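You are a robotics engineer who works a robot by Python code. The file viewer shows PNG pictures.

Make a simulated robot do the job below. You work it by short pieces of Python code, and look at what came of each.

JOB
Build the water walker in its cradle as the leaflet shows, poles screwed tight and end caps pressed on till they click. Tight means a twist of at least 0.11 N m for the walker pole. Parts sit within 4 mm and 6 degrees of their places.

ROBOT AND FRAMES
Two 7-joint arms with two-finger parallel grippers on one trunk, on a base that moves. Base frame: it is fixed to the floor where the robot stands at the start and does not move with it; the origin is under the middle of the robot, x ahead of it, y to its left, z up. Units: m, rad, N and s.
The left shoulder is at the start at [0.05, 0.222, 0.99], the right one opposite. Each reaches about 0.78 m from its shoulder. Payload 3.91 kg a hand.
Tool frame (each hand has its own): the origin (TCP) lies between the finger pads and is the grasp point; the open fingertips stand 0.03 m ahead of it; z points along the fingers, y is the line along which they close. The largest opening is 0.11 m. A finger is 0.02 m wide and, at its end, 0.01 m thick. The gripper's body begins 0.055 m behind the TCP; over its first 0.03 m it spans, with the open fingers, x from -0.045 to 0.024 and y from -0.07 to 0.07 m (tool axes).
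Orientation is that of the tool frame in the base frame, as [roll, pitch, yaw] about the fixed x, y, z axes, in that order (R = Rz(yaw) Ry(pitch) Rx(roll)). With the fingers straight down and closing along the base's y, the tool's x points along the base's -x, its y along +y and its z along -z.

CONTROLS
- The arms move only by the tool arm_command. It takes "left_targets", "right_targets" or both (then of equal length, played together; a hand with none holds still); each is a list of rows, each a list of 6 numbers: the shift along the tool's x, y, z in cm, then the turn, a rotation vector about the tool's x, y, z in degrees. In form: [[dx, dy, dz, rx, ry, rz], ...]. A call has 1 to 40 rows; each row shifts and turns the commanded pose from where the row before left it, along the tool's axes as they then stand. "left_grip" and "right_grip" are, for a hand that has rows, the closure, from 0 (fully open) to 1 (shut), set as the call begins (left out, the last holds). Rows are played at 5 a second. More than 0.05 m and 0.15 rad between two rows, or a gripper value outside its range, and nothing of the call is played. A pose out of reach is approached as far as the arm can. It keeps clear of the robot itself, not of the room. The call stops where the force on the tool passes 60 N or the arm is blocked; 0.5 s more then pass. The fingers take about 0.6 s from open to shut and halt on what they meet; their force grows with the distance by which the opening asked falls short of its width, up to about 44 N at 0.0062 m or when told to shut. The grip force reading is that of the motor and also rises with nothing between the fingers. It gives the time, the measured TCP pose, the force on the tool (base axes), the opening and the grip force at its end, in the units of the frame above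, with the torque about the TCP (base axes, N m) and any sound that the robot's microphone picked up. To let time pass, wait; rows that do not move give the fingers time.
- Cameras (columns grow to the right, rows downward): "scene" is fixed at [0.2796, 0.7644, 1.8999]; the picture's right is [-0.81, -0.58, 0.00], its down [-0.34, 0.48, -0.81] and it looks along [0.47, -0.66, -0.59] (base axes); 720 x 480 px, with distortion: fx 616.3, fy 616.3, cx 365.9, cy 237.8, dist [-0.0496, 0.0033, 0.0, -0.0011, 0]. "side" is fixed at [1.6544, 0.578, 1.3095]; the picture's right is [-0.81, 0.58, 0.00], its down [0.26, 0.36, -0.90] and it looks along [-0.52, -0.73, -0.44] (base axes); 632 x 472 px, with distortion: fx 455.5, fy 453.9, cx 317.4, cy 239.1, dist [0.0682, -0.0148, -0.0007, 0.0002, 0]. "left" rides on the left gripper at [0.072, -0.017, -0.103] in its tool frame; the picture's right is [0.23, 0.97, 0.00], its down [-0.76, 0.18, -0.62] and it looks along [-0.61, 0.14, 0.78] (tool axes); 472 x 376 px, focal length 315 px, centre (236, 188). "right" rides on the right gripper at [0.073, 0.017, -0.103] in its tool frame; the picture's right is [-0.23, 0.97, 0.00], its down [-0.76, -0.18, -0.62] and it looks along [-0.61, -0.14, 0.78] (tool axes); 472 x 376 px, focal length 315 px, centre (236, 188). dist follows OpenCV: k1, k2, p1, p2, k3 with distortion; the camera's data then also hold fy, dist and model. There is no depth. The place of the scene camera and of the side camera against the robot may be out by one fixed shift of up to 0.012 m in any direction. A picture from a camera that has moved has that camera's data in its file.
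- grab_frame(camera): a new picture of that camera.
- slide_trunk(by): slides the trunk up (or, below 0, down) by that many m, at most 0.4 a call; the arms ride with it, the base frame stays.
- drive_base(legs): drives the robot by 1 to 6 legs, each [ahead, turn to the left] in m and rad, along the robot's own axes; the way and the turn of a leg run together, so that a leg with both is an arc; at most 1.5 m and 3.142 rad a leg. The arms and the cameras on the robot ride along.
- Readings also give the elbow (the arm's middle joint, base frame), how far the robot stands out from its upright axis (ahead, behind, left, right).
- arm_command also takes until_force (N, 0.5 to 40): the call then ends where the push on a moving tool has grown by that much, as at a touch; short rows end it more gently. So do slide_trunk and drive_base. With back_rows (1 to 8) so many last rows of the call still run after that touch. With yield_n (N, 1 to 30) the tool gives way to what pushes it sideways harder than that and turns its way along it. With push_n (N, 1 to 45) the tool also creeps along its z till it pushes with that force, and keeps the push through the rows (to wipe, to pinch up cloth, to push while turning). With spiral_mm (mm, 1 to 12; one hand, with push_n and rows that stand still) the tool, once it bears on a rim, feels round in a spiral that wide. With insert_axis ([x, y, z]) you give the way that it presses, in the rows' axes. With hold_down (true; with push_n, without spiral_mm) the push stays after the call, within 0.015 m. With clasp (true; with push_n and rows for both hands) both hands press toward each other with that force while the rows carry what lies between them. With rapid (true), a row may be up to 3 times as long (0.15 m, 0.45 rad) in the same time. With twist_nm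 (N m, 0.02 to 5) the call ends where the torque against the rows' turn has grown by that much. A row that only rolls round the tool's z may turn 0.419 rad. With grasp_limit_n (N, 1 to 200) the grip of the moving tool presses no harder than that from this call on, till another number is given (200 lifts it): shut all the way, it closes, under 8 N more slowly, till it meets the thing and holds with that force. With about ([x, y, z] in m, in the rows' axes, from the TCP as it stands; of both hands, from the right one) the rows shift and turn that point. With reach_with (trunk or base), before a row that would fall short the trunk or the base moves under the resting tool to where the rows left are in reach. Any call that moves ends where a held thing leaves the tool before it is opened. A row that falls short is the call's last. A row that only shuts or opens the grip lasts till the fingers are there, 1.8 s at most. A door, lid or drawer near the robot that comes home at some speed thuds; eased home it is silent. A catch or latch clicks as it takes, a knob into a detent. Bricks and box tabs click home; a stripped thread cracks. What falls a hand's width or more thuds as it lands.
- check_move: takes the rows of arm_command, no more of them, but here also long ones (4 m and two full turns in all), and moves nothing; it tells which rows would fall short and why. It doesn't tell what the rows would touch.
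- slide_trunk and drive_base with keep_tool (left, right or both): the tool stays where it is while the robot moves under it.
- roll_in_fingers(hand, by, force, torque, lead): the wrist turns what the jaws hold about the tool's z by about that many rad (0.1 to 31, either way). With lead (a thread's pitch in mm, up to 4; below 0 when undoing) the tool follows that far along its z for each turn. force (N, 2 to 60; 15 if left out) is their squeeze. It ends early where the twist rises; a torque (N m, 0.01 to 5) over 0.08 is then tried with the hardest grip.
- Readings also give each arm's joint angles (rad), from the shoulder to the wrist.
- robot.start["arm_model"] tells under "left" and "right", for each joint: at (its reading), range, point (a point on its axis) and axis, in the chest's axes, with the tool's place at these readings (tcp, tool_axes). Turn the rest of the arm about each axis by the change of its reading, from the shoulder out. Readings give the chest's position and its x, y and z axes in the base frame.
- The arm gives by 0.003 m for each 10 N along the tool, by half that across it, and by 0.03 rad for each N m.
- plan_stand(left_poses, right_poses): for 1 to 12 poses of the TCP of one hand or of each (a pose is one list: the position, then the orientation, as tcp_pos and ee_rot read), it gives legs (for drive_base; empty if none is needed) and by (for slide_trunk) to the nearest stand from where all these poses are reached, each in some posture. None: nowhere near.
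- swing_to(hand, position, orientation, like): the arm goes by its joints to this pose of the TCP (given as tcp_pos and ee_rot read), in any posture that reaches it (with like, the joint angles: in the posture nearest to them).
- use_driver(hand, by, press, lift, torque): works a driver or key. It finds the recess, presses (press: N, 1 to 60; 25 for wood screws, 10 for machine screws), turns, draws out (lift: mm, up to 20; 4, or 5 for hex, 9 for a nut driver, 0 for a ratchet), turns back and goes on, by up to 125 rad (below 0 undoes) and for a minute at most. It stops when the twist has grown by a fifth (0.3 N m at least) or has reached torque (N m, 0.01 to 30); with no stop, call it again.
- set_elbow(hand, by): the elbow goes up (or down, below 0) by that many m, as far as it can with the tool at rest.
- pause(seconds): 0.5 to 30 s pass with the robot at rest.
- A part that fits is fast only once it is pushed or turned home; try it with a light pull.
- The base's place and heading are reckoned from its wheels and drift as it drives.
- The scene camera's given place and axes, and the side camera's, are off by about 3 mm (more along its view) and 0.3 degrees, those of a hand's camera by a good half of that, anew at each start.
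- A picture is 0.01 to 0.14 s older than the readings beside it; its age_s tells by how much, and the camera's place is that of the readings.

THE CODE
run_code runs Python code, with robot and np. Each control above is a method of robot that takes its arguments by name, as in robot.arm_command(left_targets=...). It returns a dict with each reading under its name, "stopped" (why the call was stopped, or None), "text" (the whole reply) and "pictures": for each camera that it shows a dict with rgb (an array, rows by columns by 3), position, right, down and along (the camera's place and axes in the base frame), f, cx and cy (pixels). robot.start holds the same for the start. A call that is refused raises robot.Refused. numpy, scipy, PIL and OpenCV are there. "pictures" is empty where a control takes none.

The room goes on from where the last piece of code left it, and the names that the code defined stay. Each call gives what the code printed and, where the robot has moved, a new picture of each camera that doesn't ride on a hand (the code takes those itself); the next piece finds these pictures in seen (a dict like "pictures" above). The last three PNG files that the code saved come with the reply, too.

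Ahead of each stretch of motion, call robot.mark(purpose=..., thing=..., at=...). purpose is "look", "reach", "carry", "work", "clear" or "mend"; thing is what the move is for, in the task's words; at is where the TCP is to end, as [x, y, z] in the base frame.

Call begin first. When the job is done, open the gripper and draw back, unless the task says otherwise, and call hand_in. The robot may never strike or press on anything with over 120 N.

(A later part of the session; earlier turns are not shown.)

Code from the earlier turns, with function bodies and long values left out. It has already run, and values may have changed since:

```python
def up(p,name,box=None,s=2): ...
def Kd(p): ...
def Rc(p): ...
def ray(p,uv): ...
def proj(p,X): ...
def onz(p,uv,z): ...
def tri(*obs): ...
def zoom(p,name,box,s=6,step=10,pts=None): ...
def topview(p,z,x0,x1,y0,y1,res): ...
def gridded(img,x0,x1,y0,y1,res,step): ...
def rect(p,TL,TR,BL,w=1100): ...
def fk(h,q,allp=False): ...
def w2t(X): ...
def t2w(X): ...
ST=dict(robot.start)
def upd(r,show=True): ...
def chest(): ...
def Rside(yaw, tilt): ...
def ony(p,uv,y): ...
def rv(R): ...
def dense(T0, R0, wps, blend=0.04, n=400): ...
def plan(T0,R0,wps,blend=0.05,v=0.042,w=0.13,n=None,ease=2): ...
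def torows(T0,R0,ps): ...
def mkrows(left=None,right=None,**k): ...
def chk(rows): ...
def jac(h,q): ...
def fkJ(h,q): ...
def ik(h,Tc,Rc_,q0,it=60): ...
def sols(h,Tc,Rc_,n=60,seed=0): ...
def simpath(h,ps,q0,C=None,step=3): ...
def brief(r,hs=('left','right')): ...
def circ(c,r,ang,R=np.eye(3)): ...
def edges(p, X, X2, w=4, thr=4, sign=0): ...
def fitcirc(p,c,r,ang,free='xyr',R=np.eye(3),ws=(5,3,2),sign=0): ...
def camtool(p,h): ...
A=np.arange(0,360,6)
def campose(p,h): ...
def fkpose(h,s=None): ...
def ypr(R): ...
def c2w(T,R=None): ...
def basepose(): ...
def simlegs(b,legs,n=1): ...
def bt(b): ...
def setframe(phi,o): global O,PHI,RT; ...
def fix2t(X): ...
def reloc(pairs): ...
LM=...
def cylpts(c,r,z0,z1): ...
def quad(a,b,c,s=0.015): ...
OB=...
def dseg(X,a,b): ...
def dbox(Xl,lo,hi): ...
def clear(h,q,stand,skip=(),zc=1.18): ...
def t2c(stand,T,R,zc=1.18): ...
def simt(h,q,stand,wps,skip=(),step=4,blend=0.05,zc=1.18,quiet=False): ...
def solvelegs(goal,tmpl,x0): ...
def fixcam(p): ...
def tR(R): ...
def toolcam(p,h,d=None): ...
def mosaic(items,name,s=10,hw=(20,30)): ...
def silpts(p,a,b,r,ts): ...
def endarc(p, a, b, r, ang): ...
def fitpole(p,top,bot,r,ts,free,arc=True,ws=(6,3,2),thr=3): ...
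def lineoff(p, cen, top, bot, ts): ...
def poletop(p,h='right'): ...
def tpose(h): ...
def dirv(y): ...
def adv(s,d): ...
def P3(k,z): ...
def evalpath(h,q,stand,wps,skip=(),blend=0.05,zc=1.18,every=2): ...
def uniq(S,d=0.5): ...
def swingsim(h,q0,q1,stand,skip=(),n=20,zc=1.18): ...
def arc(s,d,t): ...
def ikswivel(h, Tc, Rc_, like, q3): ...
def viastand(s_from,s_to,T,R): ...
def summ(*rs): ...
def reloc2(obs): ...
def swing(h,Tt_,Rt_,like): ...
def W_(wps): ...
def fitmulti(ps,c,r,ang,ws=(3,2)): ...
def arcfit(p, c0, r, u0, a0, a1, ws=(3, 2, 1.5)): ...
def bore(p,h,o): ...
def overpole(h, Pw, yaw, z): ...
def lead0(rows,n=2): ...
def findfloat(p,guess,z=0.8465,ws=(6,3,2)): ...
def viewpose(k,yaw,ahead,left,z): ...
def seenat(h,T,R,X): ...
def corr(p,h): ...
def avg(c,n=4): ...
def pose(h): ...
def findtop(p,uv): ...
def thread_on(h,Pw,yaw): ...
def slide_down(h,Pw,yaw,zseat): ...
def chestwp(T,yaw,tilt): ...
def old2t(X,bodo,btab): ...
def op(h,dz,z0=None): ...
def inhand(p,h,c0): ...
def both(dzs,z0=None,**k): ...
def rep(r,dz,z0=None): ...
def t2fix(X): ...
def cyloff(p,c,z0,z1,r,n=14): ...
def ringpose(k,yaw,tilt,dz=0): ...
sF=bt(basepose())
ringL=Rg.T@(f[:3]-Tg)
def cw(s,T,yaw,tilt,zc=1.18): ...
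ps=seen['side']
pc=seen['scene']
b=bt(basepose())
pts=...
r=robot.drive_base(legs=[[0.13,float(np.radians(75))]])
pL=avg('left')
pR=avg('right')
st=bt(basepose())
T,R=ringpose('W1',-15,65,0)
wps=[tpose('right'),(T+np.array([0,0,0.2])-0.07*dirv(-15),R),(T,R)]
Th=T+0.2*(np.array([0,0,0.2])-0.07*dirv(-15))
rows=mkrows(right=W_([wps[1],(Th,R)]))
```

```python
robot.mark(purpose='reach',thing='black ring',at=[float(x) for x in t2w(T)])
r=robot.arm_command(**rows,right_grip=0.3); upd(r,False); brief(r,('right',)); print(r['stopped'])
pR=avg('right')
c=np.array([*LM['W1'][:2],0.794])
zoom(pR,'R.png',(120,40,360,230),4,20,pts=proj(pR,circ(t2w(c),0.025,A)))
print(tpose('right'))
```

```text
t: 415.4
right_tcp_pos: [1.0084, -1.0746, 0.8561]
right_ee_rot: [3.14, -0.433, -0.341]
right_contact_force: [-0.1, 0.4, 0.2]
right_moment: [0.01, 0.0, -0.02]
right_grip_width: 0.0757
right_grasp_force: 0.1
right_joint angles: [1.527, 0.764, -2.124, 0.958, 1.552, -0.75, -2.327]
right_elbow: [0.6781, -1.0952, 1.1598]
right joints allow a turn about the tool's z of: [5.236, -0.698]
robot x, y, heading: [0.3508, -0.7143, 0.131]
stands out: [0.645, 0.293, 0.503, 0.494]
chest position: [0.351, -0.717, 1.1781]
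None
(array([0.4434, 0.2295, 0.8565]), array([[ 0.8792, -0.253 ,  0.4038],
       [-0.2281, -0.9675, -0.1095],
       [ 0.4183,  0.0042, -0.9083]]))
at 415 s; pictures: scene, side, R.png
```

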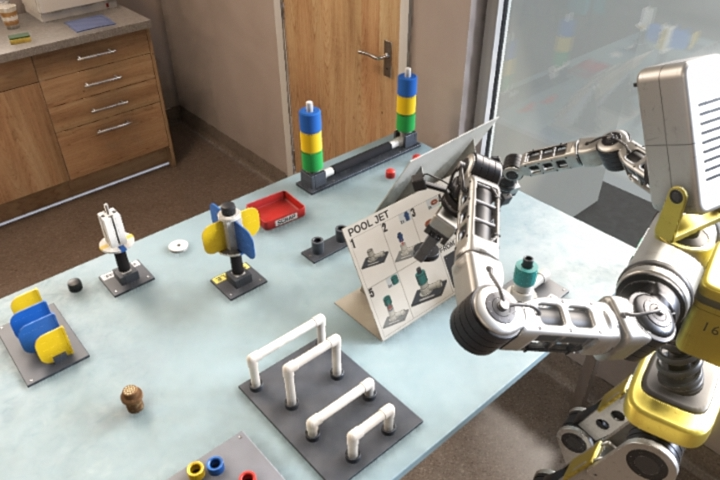

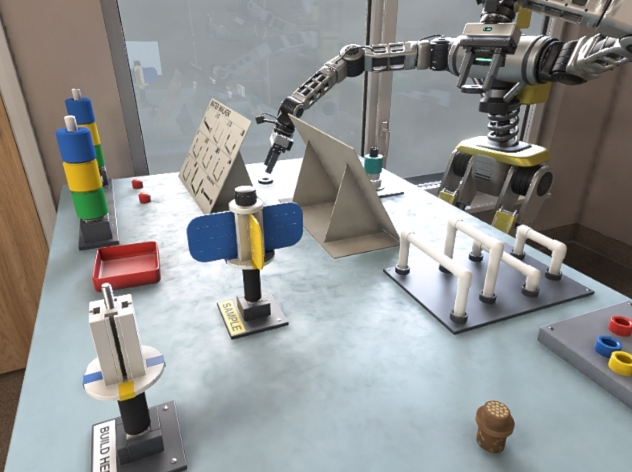

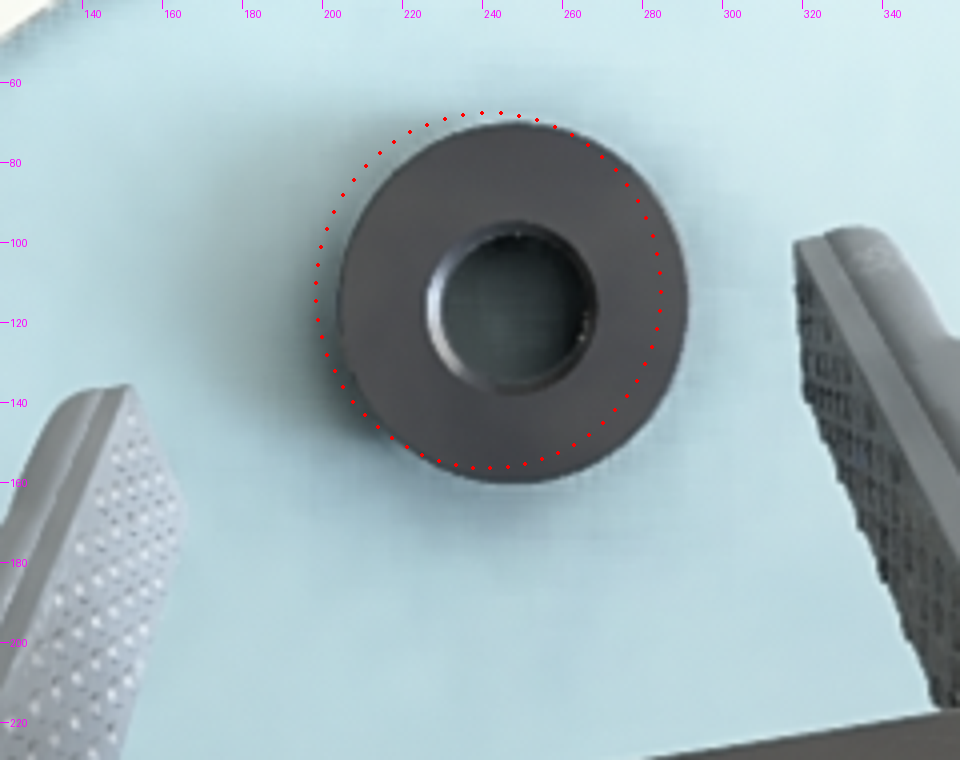

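```python
f=fitcirc(pR,onz(pR,(247.5,115),0.794),0.025,A)[0]; print(w2t(f[:3]),f[3])
LM['W1']=w2t(f[:3]).copy()
R=Rside(-15,65)
T=np.array([*LM['W1'][:2],0.8148])-0.0075*dirv(-15)
robot.mark(purpose='reach',thing='black ring',at=[float(x) for x in t2w(T)])
rows=mkrows(right=W_([(T,R)]),v=0.012)
r=robot.arm_command(**rows,until_force=5); upd(r,False); brief(r,('right',)); print(r['stopped'])
print(T, tpose('right'))
pR=avg('right')
f=fitcirc(pR,t2w(LM['W1']),0.0252,A)[0]; print(w2t(f[:3]),f[3])
Tg,Rg=pose('right'); print(Rg.T@(f[:3]-Tg))
up(pR,'R.png')
```

```text
[0.4617 0.2196 0.794 ] 0.02554527124848653
t: 417.8
right_tcp_pos: [1.0186, -1.0832, 0.8127]
right_ee_rot: [-3.135, -0.436, -0.355]
right_contact_force: [0.0, -0.5, -0.8]
right_moment: [-0.02, -0.02, -0.01]
right_grip_width: 0.0757
right_grasp_force: 0.1
right_joint angles: [1.365, 0.67, -2.044, 0.719, 1.637, -0.688, -2.466]
right_elbow: [0.6893, -1.0692, 1.1191]
right joints allow a turn about the tool's z of: [5.411, -0.524]
robot x, y, heading: [0.3508, -0.7143, 0.131]
stands out: [0.654, 0.293, 0.503, 0.503]
chest position: [0.3511, -0.717, 1.1781]
None
[0.4545 0.2215 0.8148] (array([0.4542, 0.2215, 0.8122]), array([[ 0.8739, -0.2611,  0.41  ],
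       [-0.2387, -0.9653, -0.106 ],
       [ 0.4235, -0.0053, -0.9059]]))
[0.4616 0.2189 0.794 ] 0.025273825109173267
[-0.0006  0.0007  0.0198]
at 418 s; pictures: scene, side, R.png
```

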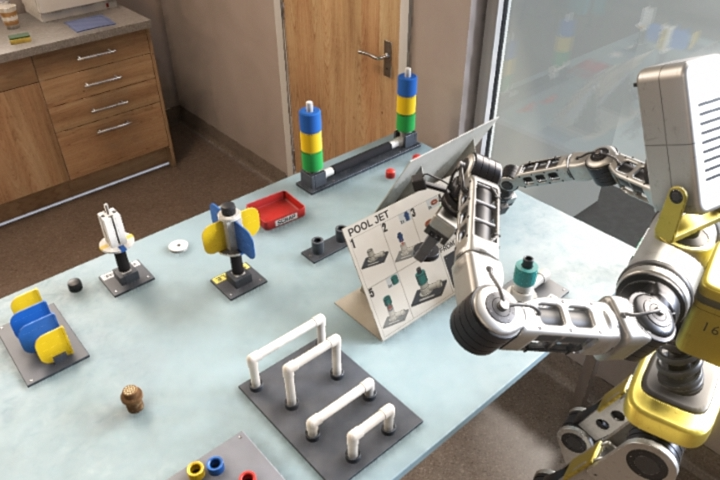

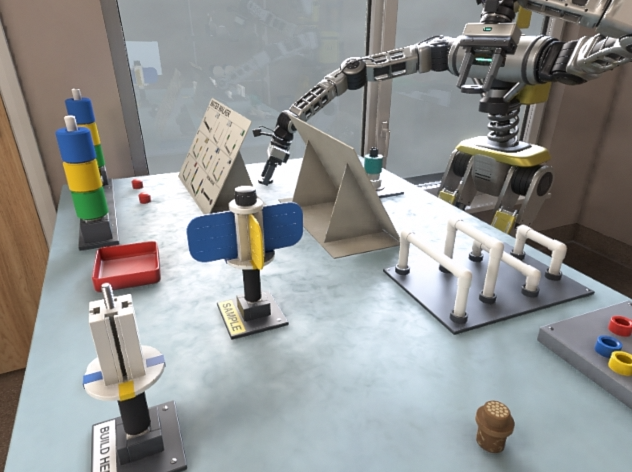

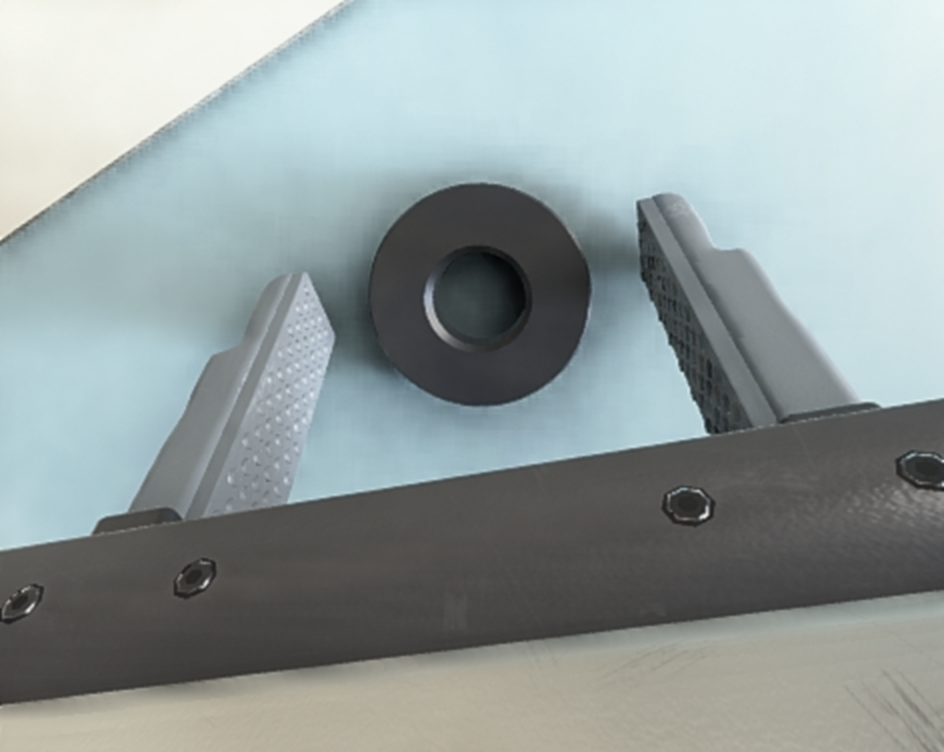

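```python
r=robot.arm_command(right_targets=[[0]*6],right_grip=1.0,grasp_limit_n=30); upd(r,False); brief(r,('right',))
pR=avg('right'); pRg=pR
f=fitcirc(pR,t2w(LM['W1']),0.0252,A)[0]; print(w2t(f[:3]),f[3])
Tg,Rg=pose('right'); ringR=Rg.T@(f[:3]-Tg); axR=Rg.T@np.array([0,0,1.]); print(ringR,axR)
if 0.044<r['right_grip_width']<0.054:
    Tt,Rt=chestwp((0.43,-0.2,0),-5,65)
    robot.mark(purpose='carry',thing='black ring',at=[float(x) for x in t2w(P3('N',1.095))])
    T0,R0=tpose('right')
    rows=mkrows(right=W_([(T0+np.array([0,0,0.03]),R0),(T0+np.array([0,0,0.22])-0.07*dirv(-15),R0),(Tt,Rt)]))
    r=robot.arm_command(**rows); upd(r,False); brief(r,('right',)); print(r['stopped'])
    pR=avg('right'); Tg,Rg=pose('right')
    zoom(pR,'R.png',(120,40,360,230),4,20,pts=proj(pR,circ(Tg+Rg@ringR,0.0252,A)))
print(bt(basepose()))
lg=[[-0.14,1.50],[1.05,0],[1.17,-1.70],[0.62,0],[1.08,-1.5]]
print([np.round(bt(e),3) for e in simlegs(basepose(),lg,3)])
```

```text
t: 418.9
right_tcp_pos: [1.0187, -1.0828, 0.8127]
right_ee_rot: [-3.138, -0.443, -0.356]
right_contact_force: [0.7, 0.0, -0.1]
right_mean force: [0.0, 0.1, 0.04]
right_moment: [0.02, 0.01, -0.02]
right_grip_width: 0.0501
right_grasp_force: 28.1
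right_joint angles: [1.368, 0.672, -2.051, 0.728, 1.625, -0.682, -2.449]
right_elbow: [0.6856, -1.068, 1.1184]
right joints allow a turn about the tool's z of: [5.411, -0.524]
robot x, y, heading: [0.3508, -0.7143, 0.131]
stands out: [0.649, 0.293, 0.503, 0.499]
chest position: [0.3511, -0.717, 1.178]
[0.4625 0.2189 0.794 ] 0.02549547456894663
[-0.0013  0.0005  0.0207] [ 0.4274 -0.0029 -0.9041]
t: 422.4
right_tcp_pos: [0.802, -0.8584, 1.1793]
right_ee_rot: [-3.141, -0.436, 0.043]
right_contact_force: [0.0, 0.5, -0.6]
right_moment: [0.04, 0.0, 0.01]
right_grip_width: 0.0501
right_grasp_force: 28.8
right_joint angles: [2.368, 0.871, -1.902, 2.021, 1.74, -1.464, -1.96]
right_elbow: [0.6082, -1.1268, 1.3242]
right joints allow a turn about the tool's z of: [5.061, -1.047]
robot x, y, heading: [0.3508, -0.7143, 0.131]
stands out: [0.492, 0.293, 0.504, 0.504]
chest position: [0.3516, -0.7182, 1.1804]
None
[-0.2416  0.5257 12.6392]
[array([-0.283,  0.505, 41.287]), array([-0.309,  0.467, 69.935]), array([-0.313,  0.421, 98.583]), array([-0.366,  0.767, 98.583]), array([-0.418,  1.113, 98.583]), array([-0.47 ,  1.459, 98.583]), array([-0.419,  1.84 , 66.115]), array([-0.171,  2.135, 33.648]), array([0.196, 2.25 , 1.18 ]), array([0.403, 2.254, 1.18 ]), array([0.609, 2.258, 1.18 ]), array([0.816, 2.263, 1.18 ]), array([  1.163,   2.181, -27.468]), array([  1.429,   1.944, -56.116]), array([  1.548,   1.608, -84.764])]
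at 422 s; pictures: scene, side, R.png
```

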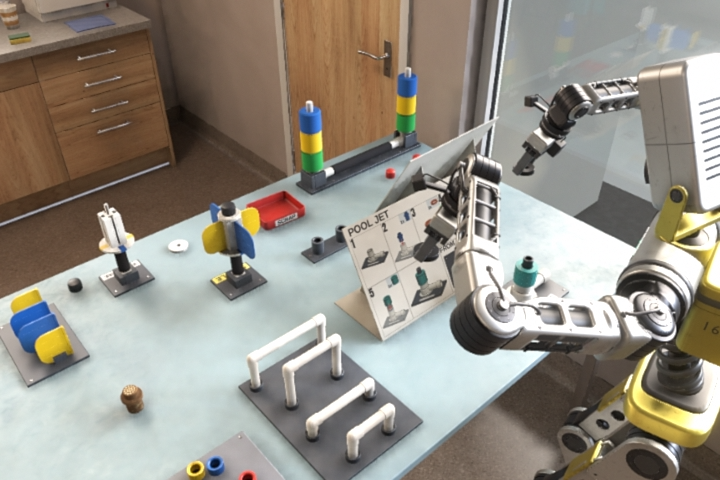

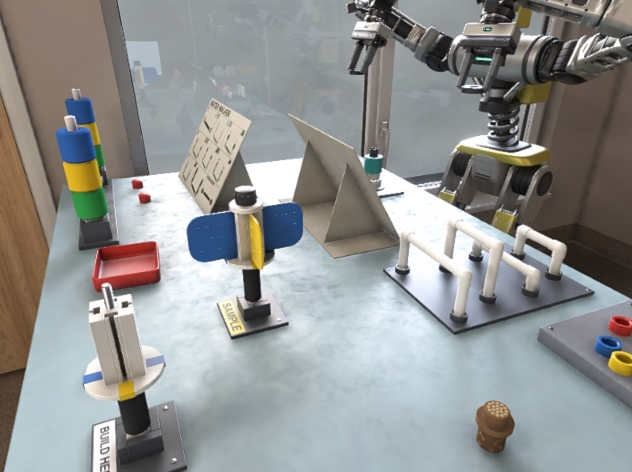

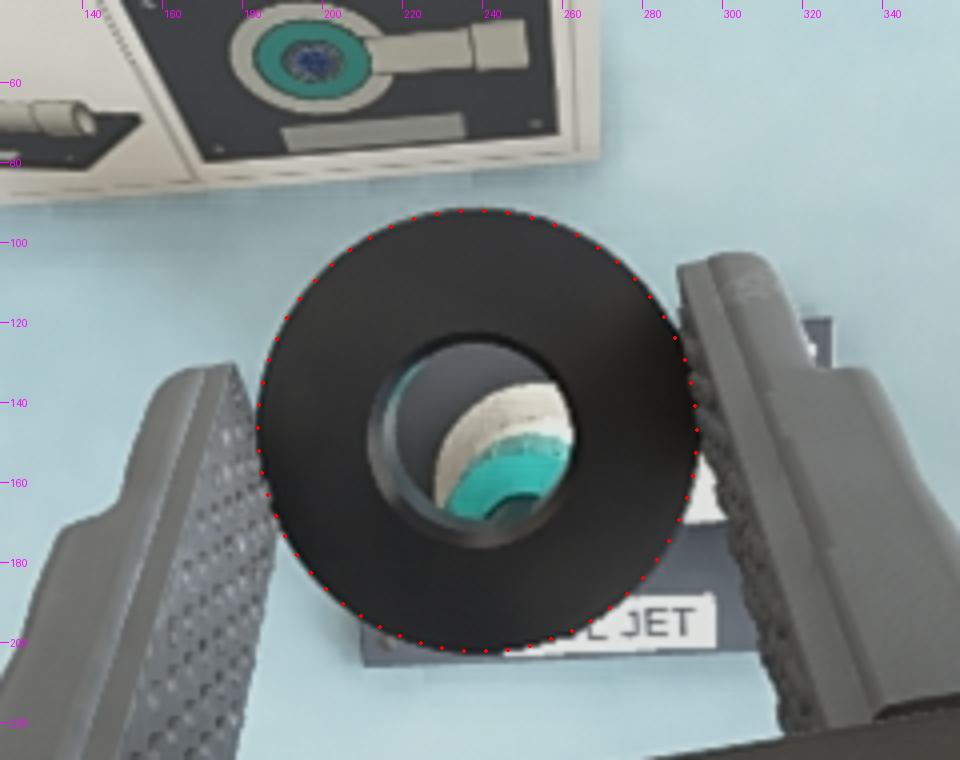

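```python
lg=[[-0.12,1.48],[1.065,0],[1.17,-1.70],[0.62,0],[1.08,-1.5]]
print([np.round(bt(e),3) for e in simlegs(basepose(),lg,1)])
robot.mark(purpose='carry',thing='black ring',at=[float(x) for x in t2w(P3('N',1.095))])
r=robot.drive_base(legs=lg); upd(r,False); brief(r); print(r['stopped'], r.get('cut short'))
print(bt(basepose()))
pL=avg('left'); pR=avg('right')
up(pL,'L.png'); up(pR,'R.png')
for nm,p in (('L',pL),('R',pR)):
    for k in ('bp1','bp2','bp3','BLD','sp1','sp2','sp3','sp4','SAM'):
        print(nm,k,np.round(proj(p,t2w(LM[k]))*2,1))
```

```text
[array([-0.304,  0.436, 97.437]), array([-0.442,  1.492, 97.437]), array([0.24 , 2.269, 0.034]), array([0.86 , 2.27 , 0.034]), array([  1.579,   1.601, -85.91 ])]
t: 445.8
left_tcp_pos: [2.5478, -0.1408, 1.1801]
left_ee_rot: [-3.136, -0.437, -1.351]
left_contact_force: [0.2, 0.5, -0.1]
left_moment: [-0.01, -0.01, -0.04]
left_grip_width: 0.0498
left_grasp_force: 27.9
left_joint angles: [2.004, 0.892, -1.503, 1.932, 1.559, -1.7, -1.953]
left_elbow: [2.7597, 0.0892, 1.2646]
right_tcp_pos: [2.1311, -0.1403, 1.179]
right_ee_rot: [-3.14, -0.437, -1.609]
right_contact_force: [-0.1, 0.2, 0.0]
right_moment: [0.01, 0.01, 0.02]
right_grip_width: 0.0501
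right_grasp_force: 28.7
right_joint angles: [2.363, 0.874, -1.894, 2.019, 1.74, -1.466, -1.963]
right_elbow: [1.8804, 0.0751, 1.3206]
robot x, y, heading: [2.3063, 0.2954, -1.519]
stands out: [0.492, 0.293, 0.503, 0.505]
chest position: [2.3083, 0.2976, 1.1794]
cut short: leg 3, 5
None leg 3, 5
[  1.6189   1.7084 -82.006 ]
L bp1 [[1232.7  673.9]]
L bp2 [[1308.2  589.7]]
L bp3 [[1171.6  636. ]]
L BLD [[1684.   821.2]]
L sp1 [[1498.   584.7]]
L sp2 [[1445.3  546.7]]
L sp3 [[1528.2  456.4]]
L sp4 [[1579.7  498.3]]
L SAM [[2113.9  686.1]]
R bp1 [[1373.2  118.9]]
R bp2 [[1405.5  -75.7]]
R bp3 [[1194.9  143.3]]
R BLD [[2271.9 -196.1]]
R sp1 [[1908.1 -395.2]]
R sp2 [[1673.2 -342.4]]
R sp3 [[1733.6 -611.9]]
R sp4 [[1990.1 -680.1]]
R SAM [[ 4979.9 -2270.1]]
at 446 s; pictures: scene, side, L.png, R.png
```

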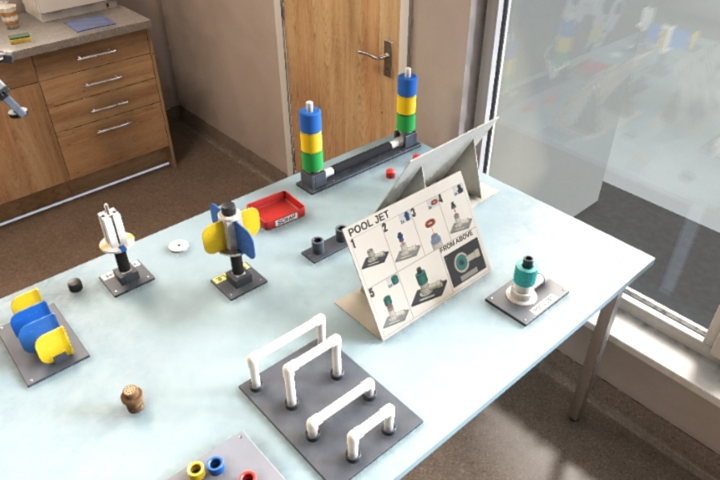

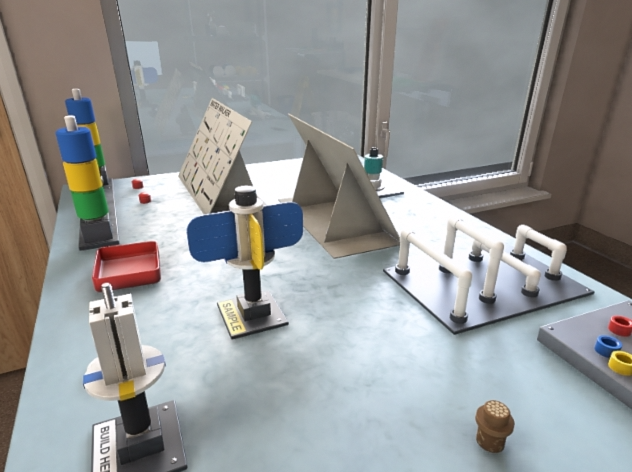

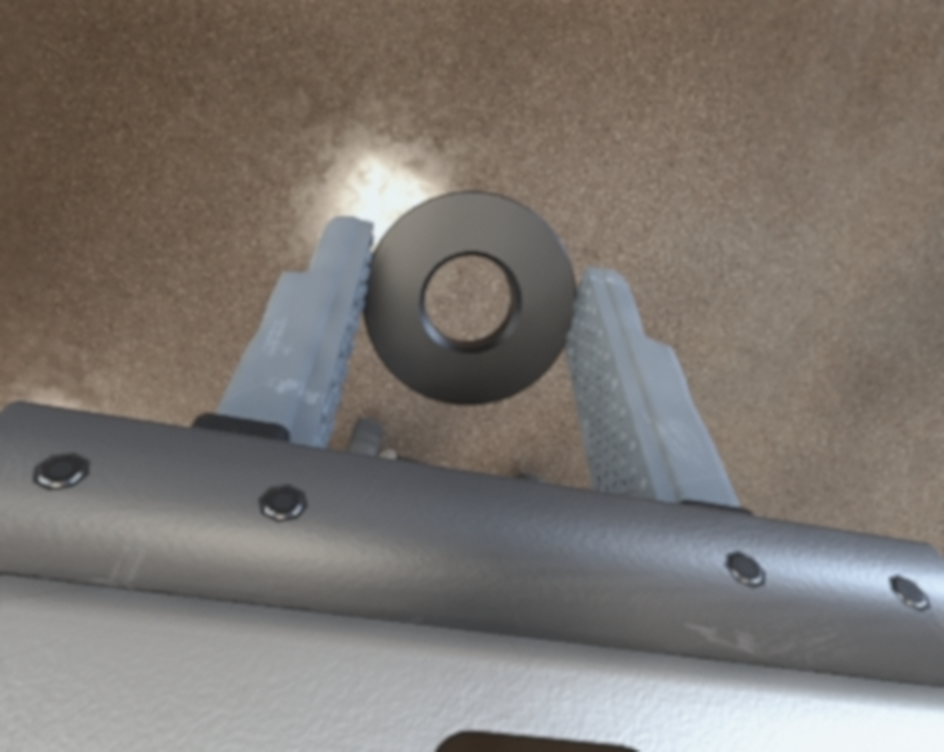

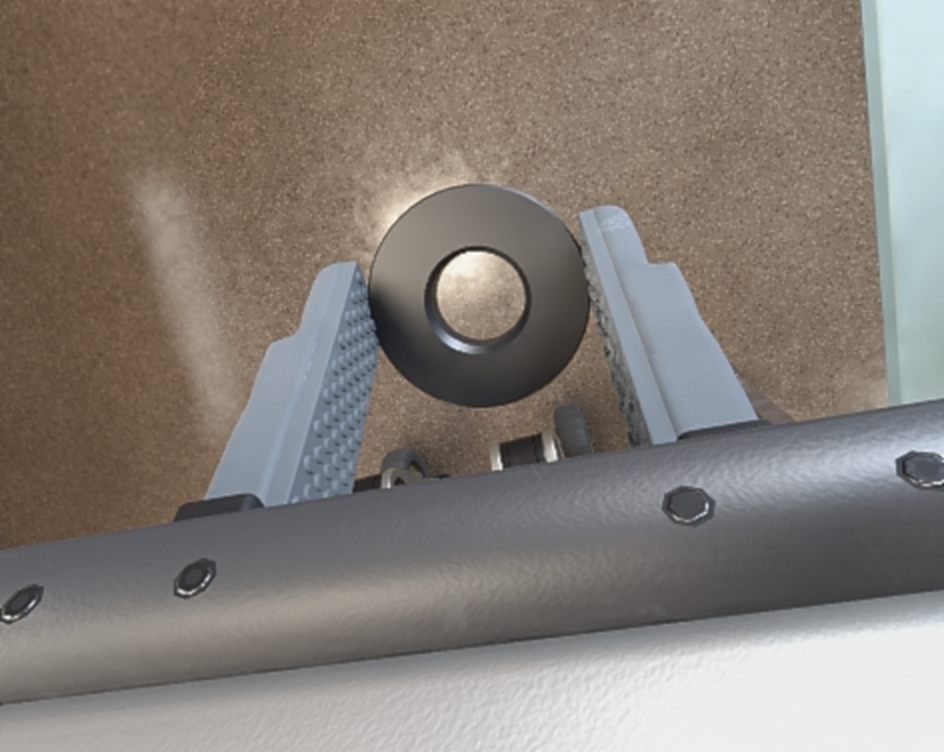

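```python
pc=avg('scene')
for h,rg in (('left',ringL),('right',ringR)):
    Tg,Rg=pose(h); X=w2t(Tg+Rg@rg); print(h,X,proj(pc,t2fix(X)))
zoom(pc,'C.png',(0,80,60,130),14,5)
for uv in ((437,1),(444,100),(451,195)): print(w2t(onz(pR,uv,0.782)))
zoom(pR,'R.png',(400,0,472,210),4,20)
print(fix2t(onz(pc,(17,111),t2fix(np.array([1.5,1.2,1.16]))[2])))
```

```text
left [1.8994 1.2851 1.1585] [[-43.2476  68.3164]]
right [1.4798 1.2507 1.1601] [[  3.9592 102.3387]]
[1.2098 1.1253 0.782 ]
[1.2009 1.2632 0.782 ]
[1.1908 1.4144 0.782 ]
[1.3876 1.2411 1.16  ]
at 446 s; pictures: C.png, R.png
```

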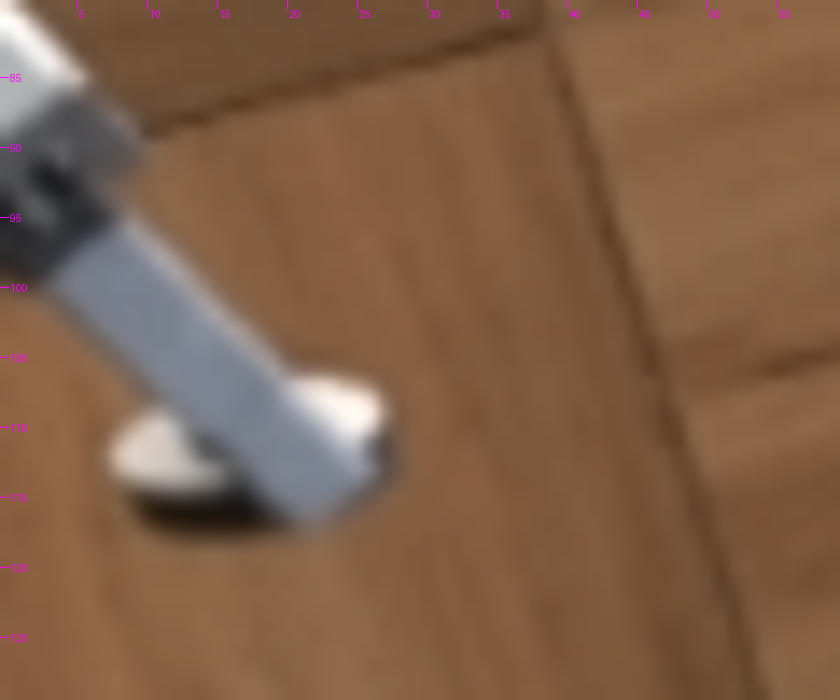

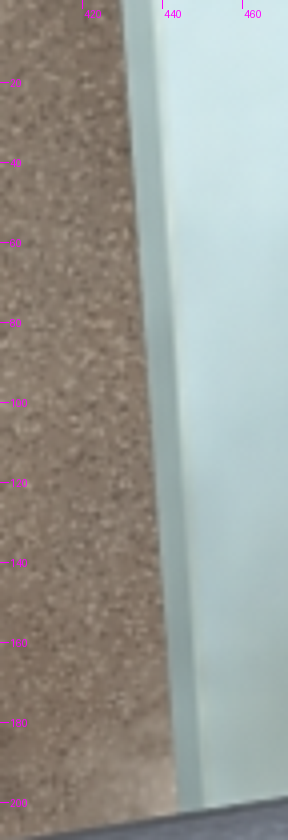

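```python
Tg,Rg=pose('right'); Xr=Tg+Rg@ringR
e1=onz(pR,(437.5,1),0.782); e2=onz(pR,(450.5,198),0.782)
ring_t=fix2t(onz(pc,(17.2,110.4),t2fix(np.array([1.4,1.24,1.16]))[2]))
d=(e2-e1)[:2]; d/=np.linalg.norm(d)
b1=ring_t[1]+(e1-Xr)[:2]@d; b2=ring_t[1]+(e2-Xr)[:2]@d
reloc([((1.10,b1),e1[:2]),((1.10,b2),e2[:2])])
print(bt(basepose()), w2t(Xr), ring_t)
print(sF)
lg=solvelegs(sF,lambda x:[[x[0],x[1]],[0.36,x[2]]],[0.8,-0.1,-1.5])
print(lg); print([np.round(bt(e),3) for e in simlegs(basepose(),lg,3)])
```

```text
res [[0.0, 0.0], [0.0, -0.0]] phi -1.58 base [  1.544    1.6879 -85.4377]
[  1.544    1.6879 -85.4377] [1.3777 1.2393 1.1601] [1.3916 1.2393 1.16  ]
[  1.3863   0.6341 181.9858]
[[0.817, -0.015], [0.36, -1.601]] [[1.603, 0.873, -86.289], [1.386, 0.634, -178.014]]
([[0.8166606197134706, -0.014851598365360671], [0.36, -1.600912306235215]], array([[   1.5504,    1.6065,  -85.5228],
       [   1.5567,    1.5251,  -85.6079],
       [   1.5629,    1.4436,  -85.693 ],
       [   1.569 ,    1.3622,  -85.7781],
       [   1.5749,    1.2807,  -85.8632],
       [   1.5808,    1.1993,  -85.9483],
       [   1.5865,    1.1178,  -86.0334],
       [   1.5921,    1.0363,  -86.1185],
       [   1.5975,    0.9549,  -86.2036],
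       [   1.6029,    0.8734,  -86.2887],
       [   1.6023,    0.8374,  -95.4612],
       [   1.596 ,    0.802 , -104.6338],
       [   1.5842,    0.768 , -113.8063],
       [   1.5671,    0.7364, -122.9789],
       [   1.5452,    0.7079, -132.1514],
       [   1.519 ,    0.6833, -141.324 ],
       [   1.4892,    0.6631, -150.4965],
       [   1.4566,    0.6479, -159.6691],
       [   1.422 ,    0.6382, -168.8416],
       [   1.3863,    0.6341, -178.0142]]))
Traceback (most recent call last):
  File "code110", line 10, in <module>
    print(lg); print([np.round(bt(e),3) for e in simlegs(basepose(),lg,3)])
                                                 ~~~~~~~^^^^^^^^^^^^^^^^^
  File "code16", line 11, in simlegs
    dd,tt=d/n,t/n; ch=dd*np.sinc(tt/2/np.pi)
          ~^~
TypeError: unsupported operand type(s) for /: 'list' and 'int'
at 446 s; pictures: none, as the robot has not moved
```

```python
lg=lg[0]
print([ (o if not isinstance(OB,dict) else (o,np.shape(OB[o]))) for o in OB] if isinstance(OB,dict) else OB)
s=np.array([1.386,0.634,182.])
qL=ST['left_joint angles']; qR=ST['right_joint angles']
def rp(k,yaw,z): return (P3(k,z)-0.0075*dirv(yaw),Rside(yaw,65))
print('L ring'); q1=simt('left',qL,s,[cw(s,(0.45,0.22,0),10,65),rp('W',228,1.15),rp('W',228,1.095)],skip=('W',))
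print('R ring'); q2=simt('right',qR,s,[cw(s,(0.43,-0.2,0),-5,65),rp('N',214,1.15),rp('N',214,1.095)],skip=('N',))
for yaw in (180,200,228):
    print('C2',yaw)
    q3=simt('left',q1,s,[rp('W',228,1.095),rp('W',228,1.15),(np.array([0.876,0.13,1.13]),Rside(yaw,85)),(P3('C2',0.815),Rside(yaw,90))])
```

```text
[('sample', (384, 3)), ('build', (240, 3)), ('rack', (72, 3)), ('leafW', (560, 3)), ('leafJ', (560, 3)), ('jet', (108, 3)), ('wall', (1500, 3)), ('sN', (48, 3)), ('sW', (48, 3)), ('door', (96, 3)), ('pN', (192, 3)), ('pW', (192, 3)), ('fW', (168, 3)), ('fN', (168, 3)), ('tray', (70, 3)), ('cradle', (20, 3)), ('leafWb', (56, 3))]
L ring
   0 [ 2.01  0.93 -1.5   1.94  1.56 -1.71 -1.95] e 0.000 [0.23 0.45 0.08] (0.089, 'pN/fing')
   4 [ 2.02  1.27 -1.54  1.93  1.46 -1.76 -2.08] e 0.000 [0.15 0.5  0.05] (0.121, 'fW/fing')
   8 [ 2.01  1.47 -1.56  1.68  1.31 -1.74 -2.28] e 0.000 [0.09 0.52 0.02] (0.036, 'pW/fing')
12 end [ 1.92  1.55 -1.64  1.67  1.26 -1.58 -2.27] elbow [0.07 0.52 0.01] maxerr 0.000 margin 0.25 jump 0.10 (0.011, 'fW/fing', 11)
R ring
   0 [ 2.35  0.84 -1.89  2.02  1.75 -1.45 -1.96] e 0.000 [ 0.2  -0.43  0.15] (0.203, 'sample/fing')
   4 [ 2.27  0.46 -1.78  1.95  1.78 -1.31 -1.91] e 0.000 [ 0.26 -0.34  0.17] (0.095, 'fN/fing')
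   8 [ 2.16  0.01 -1.71  1.66  1.76 -1.19 -2.04] e 0.000 [ 0.3  -0.21  0.16] (0.036, 'pN/fing')
11 end [ 2.11 -0.01 -1.78  1.7   1.68 -1.12 -1.97] elbow [ 0.31 -0.2   0.15] maxerr 0.000 margin 0.39 jump 0.11 (0.01, 'fN/fing', 10)
C2 180
   0 [ 1.94  1.54 -1.62  1.66  1.27 -1.61 -2.28] e 0.000 [0.08 0.52 0.01] (0.018, 'fW/fing')
   4 [ 1.97  1.31 -1.59  1.39  1.42 -1.71 -2.63] e 0.000 [0.14 0.5  0.04] (0.024, 'pW/fing')
   8 [ 1.81  1.09 -1.48  1.14  1.51 -1.77 -3.  ] e 0.032 [0.19 0.48 0.06] (0.048, 'fW/fing')
   12 [ 1.48  1.08 -1.48  1.16  1.47 -1.5  -3.  ] e 0.041 [0.21 0.48 0.01] (0.034, 'fW/body')
   16 [ 1.22  0.98 -1.54  1.02  1.43 -1.19 -3.  ] e 0.056 [ 0.23  0.46 -0.04] (0.022, 'fW/fore')
18 end [ 1.19  0.97 -1.54  1.    1.42 -1.17 -3.  ] elbow [ 0.23  0.46 -0.05] maxerr 0.058 margin 0.00 jump 0.19 (0.018, 'fW/fing', 0)
C2 200
   0 [ 1.94  1.54 -1.62  1.66  1.27 -1.61 -2.28] e 0.000 [0.08 0.52 0.01] (0.018, 'fW/fing')
   4 [ 1.95  1.21 -1.6   1.28  1.45 -1.73 -2.58] e 0.000 [0.17 0.49 0.04] (0.025, 'pW/fing')
   8 [ 1.73  0.98 -1.63  0.95  1.58 -1.62 -2.86] e 0.000 [0.23 0.46 0.03] (0.051, 'fW/fing')
   12 [ 1.41  0.9  -1.66  0.77  1.66 -1.32 -2.96] e 0.000 [ 0.25  0.44 -0.03] (0.021, 'fW/fore')
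16 end [ 1.2   0.81 -1.5   0.63  1.57 -1.22 -3.  ] elbow [ 0.25  0.42 -0.08] maxerr 0.013 margin 0.00 jump 0.15 (0.013, 'fW/fore', 13)
C2 228
   0 [ 1.94  1.54 -1.62  1.66  1.27 -1.61 -2.28] e 0.000 [0.08 0.52 0.01] (0.018, 'fW/fing')
   4 [ 1.9   1.04 -1.61  1.06  1.49 -1.77 -2.34] e 0.000 [0.21 0.47 0.05] (0.038, 'pW/fing')
   8 [ 1.58  0.97 -1.64  0.92  1.58 -1.49 -2.38] e 0.000 [0.24 0.46 0.  ] (0.028, 'fW/body')
   12 [ 1.26  0.75 -1.63  0.49  1.7  -1.24 -2.62] e 0.000 [ 0.27  0.41 -0.07] (0.018, 'fW/fore')
14 end [ 1.23  0.69 -1.62  0.37  1.72 -1.23 -2.68] elbow [ 0.28  0.4  -0.08] maxerr 0.000 margin 0.24 jump 0.23 (0.014, 'fW/fore', 11)
at 446 s; pictures: none, as the robot has not moved
```

```python
print({k:(np.round(OB[k].mean(0),3),np.round(OB[k][:,2].max(),3)) for k in ('fW','fN','pW','pN')}, OB['leafW'].min(0), OB['leafW'].max(0))
def gp(k,yaw,tilt,z): 
    R=Rside(yaw,tilt); return (P3(k,z)-0.015*R[:,2],R)
for s in (np.array([1.386,0.634,182.]),np.array([1.36,0.66,190.]),np.array([1.36,0.64,200.])):
    print('STAND',s)
    q1=simt('left',qL,s,[cw(s,(0.45,0.22,0),10,65),rp('W',232,1.15),rp('W',232,1.095)],skip=('fW','pW'),step=100)
    q2=simt('right',qR,s,[cw(s,(0.43,-0.2,0),-5,65),rp('N',222,1.15),rp('N',222,1.095)],skip=('fN','pN'),step=100)
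    for yaw,tilt in ((228,65),(240,70),(250,70),(250,75),(265,75)):
        print('C2',yaw,tilt,end=' ')
        q3=simt('left',q1,s,[rp('W',232,1.15),(np.array([0.90,0.16,1.13]),Rside(yaw,tilt)),gp('C2',yaw,tilt,0.80)],skip=('pW',),step=100,quiet=True)
        print(clear('left',q3,s))
```

```text
{'fW': (array([0.994, 0.051, 0.956]), np.float64(1.063)), 'fN': (array([0.996, 0.492, 0.956]), np.float64(1.063)), 'pW': (array([0.994, 0.051, 0.97 ]), np.float64(1.09)), 'pN': (array([0.996, 0.492, 0.97 ]), np.float64(1.09))} [0.565 0.045 0.782] [0.735 0.468 1.045]
STAND [  1.386   0.634 182.   ]
   0 [ 2.01  0.93 -1.5   1.94  1.56 -1.71 -1.95] e 0.000 [0.23 0.45 0.08] (0.089, 'pN/fing')
12 end [ 1.92  1.54 -1.65  1.67  1.24 -1.6  -2.19] elbow [0.08 0.52 0.01] maxerr 0.000 margin 0.23 jump 0.10 (0.089, 'pN/fing', 0)
   0 [ 2.35  0.84 -1.89  2.02  1.75 -1.45 -1.96] e 0.000 [ 0.2  -0.43  0.15] (0.203, 'sample/fing')
11 end [ 2.08  0.03 -1.76  1.71  1.68 -1.09 -2.13] elbow [ 0.31 -0.21  0.14] maxerr 0.000 margin 0.43 jump 0.11 (0.203, 'sample/fing', 0)
C2 228 65 14 end [ 1.3   1.01 -1.85  1.16  1.16 -0.85 -1.9 ] elbow [ 0.22  0.46 -0.05] maxerr 0.000 margin 0.29 jump 0.11 (0.018, 'fW/fing', 0)
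(0.018, 'sW/body')
C2 240 70 14 end [ 1.29  0.94 -1.8   1.03  1.29 -0.97 -1.84] elbow [ 0.23  0.45 -0.06] maxerr 0.000 margin 0.26 jump 0.11 (0.018, 'fW/fing', 0)
(0.023, 'sW/fing')
C2 250 70 14 end [ 1.29  0.9  -1.79  0.98  1.28 -1.03 -1.69] elbow [ 0.24  0.44 -0.06] maxerr 0.000 margin 0.22 jump 0.16 (0.018, 'fW/fing', 0)
(0.023, 'sW/fing')
C2 250 75 14 end [ 1.28  0.88 -1.75  0.89  1.41 -1.05 -1.82] elbow [ 0.25  0.44 -0.06] maxerr 0.000 margin 0.21 jump 0.15 (0.018, 'fW/fing', 0)
(0.023, 'sW/fing')
C2 265 75 16 end [ 1.27  0.82 -1.72  0.79  1.4  -1.13 -1.61] elbow [ 0.26  0.43 -0.07] maxerr 0.000 margin 0.16 jump 0.17 (0.017, 'fW/fing', 0)
(0.026, 'sW/fing')
STAND [  1.36   0.66 190.  ]
   0 [ 2.01  0.93 -1.5   1.94  1.56 -1.7  -1.96] e 0.000 [0.23 0.45 0.08] (0.107, 'pN/fing')
11 end [ 1.88  1.38 -1.65  1.57  1.28 -1.53 -2.25] elbow [0.12 0.51 0.02] maxerr 0.000 margin 0.28 jump 0.10 (0.107, 'pN/fing', 0)
   0 [ 2.36  0.85 -1.89  2.02  1.75 -1.45 -1.96] e 0.000 [ 0.2  -0.43  0.15] (0.201, 'sample/fing')
11 end [ 2.12  0.08 -1.78  1.81  1.66 -1.11 -1.94] elbow [ 0.31 -0.22  0.15] maxerr 0.000 margin 0.48 jump 0.11 (0.201, 'sample/fing', 0)
C2 228 65 14 end [ 1.28  0.86 -1.8   1.05  1.19 -0.85 -2.03] elbow [ 0.25  0.44 -0.06] maxerr 0.000 margin 0.36 jump 0.10 (0.018, 'fW/fing', 0)
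(0.018, 'sW/body')
C2 240 70 14 end [ 1.28  0.78 -1.75  0.91  1.29 -0.97 -1.97] elbow [ 0.26  0.42 -0.07] maxerr 0.000 margin 0.32 jump 0.11 (0.018, 'fW/fing', 0)
(0.023, 'sW/fing')
C2 250 70 14 end [ 1.28  0.74 -1.74  0.84  1.28 -1.04 -1.81] elbow [ 0.27  0.41 -0.07] maxerr 0.000 margin 0.28 jump 0.16 (0.018, 'fW/fing', 0)
(0.023, 'sW/fing')
C2 250 75 14 end [ 1.27  0.7  -1.71  0.73  1.4  -1.07 -1.95] elbow [ 0.28  0.4  -0.07] maxerr 0.000 margin 0.26 jump 0.14 (0.018, 'fW/fing', 0)
(0.023, 'sW/fing')
C2 265 75 16 end [ 1.26  0.63 -1.69  0.61  1.4  -1.14 -1.75] elbow [ 0.29  0.38 -0.08] maxerr 0.000 margin 0.21 jump 0.16 (0.017, 'fW/fing', 0)
(0.026, 'sW/fing')
STAND [  1.36   0.64 200.  ]
   0 [ 2.    0.92 -1.51  1.93  1.55 -1.7  -1.96] e 0.000 [0.23 0.45 0.08] (0.157, 'fN/fing')
9 end [ 1.82  1.08 -1.64  1.49  1.32 -1.48 -2.19] elbow [0.2  0.48 0.04] maxerr 0.000 margin 0.31 jump 0.12 (0.129, 'wall/fing', 7)
   0 [ 2.36  0.85 -1.89  2.02  1.74 -1.45 -1.96] e 0.000 [ 0.2  -0.43  0.14] (0.236, 'sample/fing')
9 end [ 2.17  0.32 -1.84  2.03  1.63 -1.15 -1.81] elbow [ 0.29 -0.3   0.16] maxerr 0.000 margin 0.47 jump 0.10 (0.216, 'sN/fing', 8)
C2 228 65 14 end [ 1.28  0.54 -1.75  0.85  1.19 -0.89 -2.11] elbow [ 0.3   0.36 -0.08] maxerr 0.000 margin 0.42 jump 0.11 (0.018, 'fW/fing', 0)
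(0.018, 'sW/body')
C2 240 70 14 end [ 1.28  0.43 -1.71  0.64  1.29 -1.01 -2.07] elbow [ 0.32  0.33 -0.08] maxerr 0.000 margin 0.37 jump 0.13 (0.018, 'fW/fing', 0)
(0.023, 'sW/fing')
C2 250 70 14 end [ 1.27  0.36 -1.71  0.53  1.29 -1.06 -1.94] elbow [ 0.32  0.31 -0.09] maxerr 0.000 margin 0.33 jump 0.14 (0.018, 'fW/fing', 0)
(0.023, 'sW/fing')
C2 250 75 14 end [ 1.26  0.26 -1.65  0.28  1.41 -1.09 -2.15] elbow [ 0.33  0.28 -0.09] maxerr 0.000 margin 0.25 jump 0.18 (0.018, 'fW/fing', 0)
(0.023, 'sW/fing')
C2 265 75 16 end [ 1.26  0.12 -1.71  0.03  1.49 -1.13 -2.01] elbow [ 0.33  0.28 -0.09] maxerr 0.012 margin 0.00 jump 0.35 (0.017, 'fW/fing', 0)
(0.024, 'sW/fing')
at 446 s; pictures: none, as the robot has not moved
```

```python
from scipy.spatial.transform import Rotation as Rot_
AM=robot.start['arm_model']
print(AM['left'])
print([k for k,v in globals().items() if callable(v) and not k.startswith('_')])
```

```text
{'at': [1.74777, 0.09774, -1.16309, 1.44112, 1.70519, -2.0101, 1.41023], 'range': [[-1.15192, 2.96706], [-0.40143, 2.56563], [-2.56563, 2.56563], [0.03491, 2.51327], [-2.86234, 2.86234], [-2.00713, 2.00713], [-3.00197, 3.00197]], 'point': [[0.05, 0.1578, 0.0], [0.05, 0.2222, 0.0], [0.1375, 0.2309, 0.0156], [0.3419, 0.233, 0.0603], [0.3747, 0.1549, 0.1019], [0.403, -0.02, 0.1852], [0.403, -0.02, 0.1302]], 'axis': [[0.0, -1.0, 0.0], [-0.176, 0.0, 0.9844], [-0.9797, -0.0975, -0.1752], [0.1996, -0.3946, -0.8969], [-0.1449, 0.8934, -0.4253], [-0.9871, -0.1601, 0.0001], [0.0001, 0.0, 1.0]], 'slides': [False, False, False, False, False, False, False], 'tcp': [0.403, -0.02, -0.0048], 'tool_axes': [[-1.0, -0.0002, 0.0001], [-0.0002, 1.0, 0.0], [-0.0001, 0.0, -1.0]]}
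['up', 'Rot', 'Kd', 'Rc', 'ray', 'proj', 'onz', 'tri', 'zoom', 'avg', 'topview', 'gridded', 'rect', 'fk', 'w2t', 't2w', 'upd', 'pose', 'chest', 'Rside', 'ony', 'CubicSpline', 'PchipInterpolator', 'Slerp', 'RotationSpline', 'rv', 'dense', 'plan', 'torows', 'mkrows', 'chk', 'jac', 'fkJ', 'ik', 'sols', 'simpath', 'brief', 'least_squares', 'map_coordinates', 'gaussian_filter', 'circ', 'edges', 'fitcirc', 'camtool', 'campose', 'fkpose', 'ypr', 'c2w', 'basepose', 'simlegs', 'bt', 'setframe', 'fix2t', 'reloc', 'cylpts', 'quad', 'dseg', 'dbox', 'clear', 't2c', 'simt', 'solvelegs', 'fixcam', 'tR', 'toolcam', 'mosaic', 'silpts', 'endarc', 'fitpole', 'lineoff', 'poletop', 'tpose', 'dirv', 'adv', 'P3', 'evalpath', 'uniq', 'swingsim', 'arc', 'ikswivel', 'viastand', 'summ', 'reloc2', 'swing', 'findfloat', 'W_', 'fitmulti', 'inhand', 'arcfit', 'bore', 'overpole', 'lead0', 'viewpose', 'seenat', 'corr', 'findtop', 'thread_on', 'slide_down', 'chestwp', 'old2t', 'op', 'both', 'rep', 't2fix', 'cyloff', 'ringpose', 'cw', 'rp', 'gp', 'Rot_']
at 446 s; pictures: none, as the robot has not moved
```

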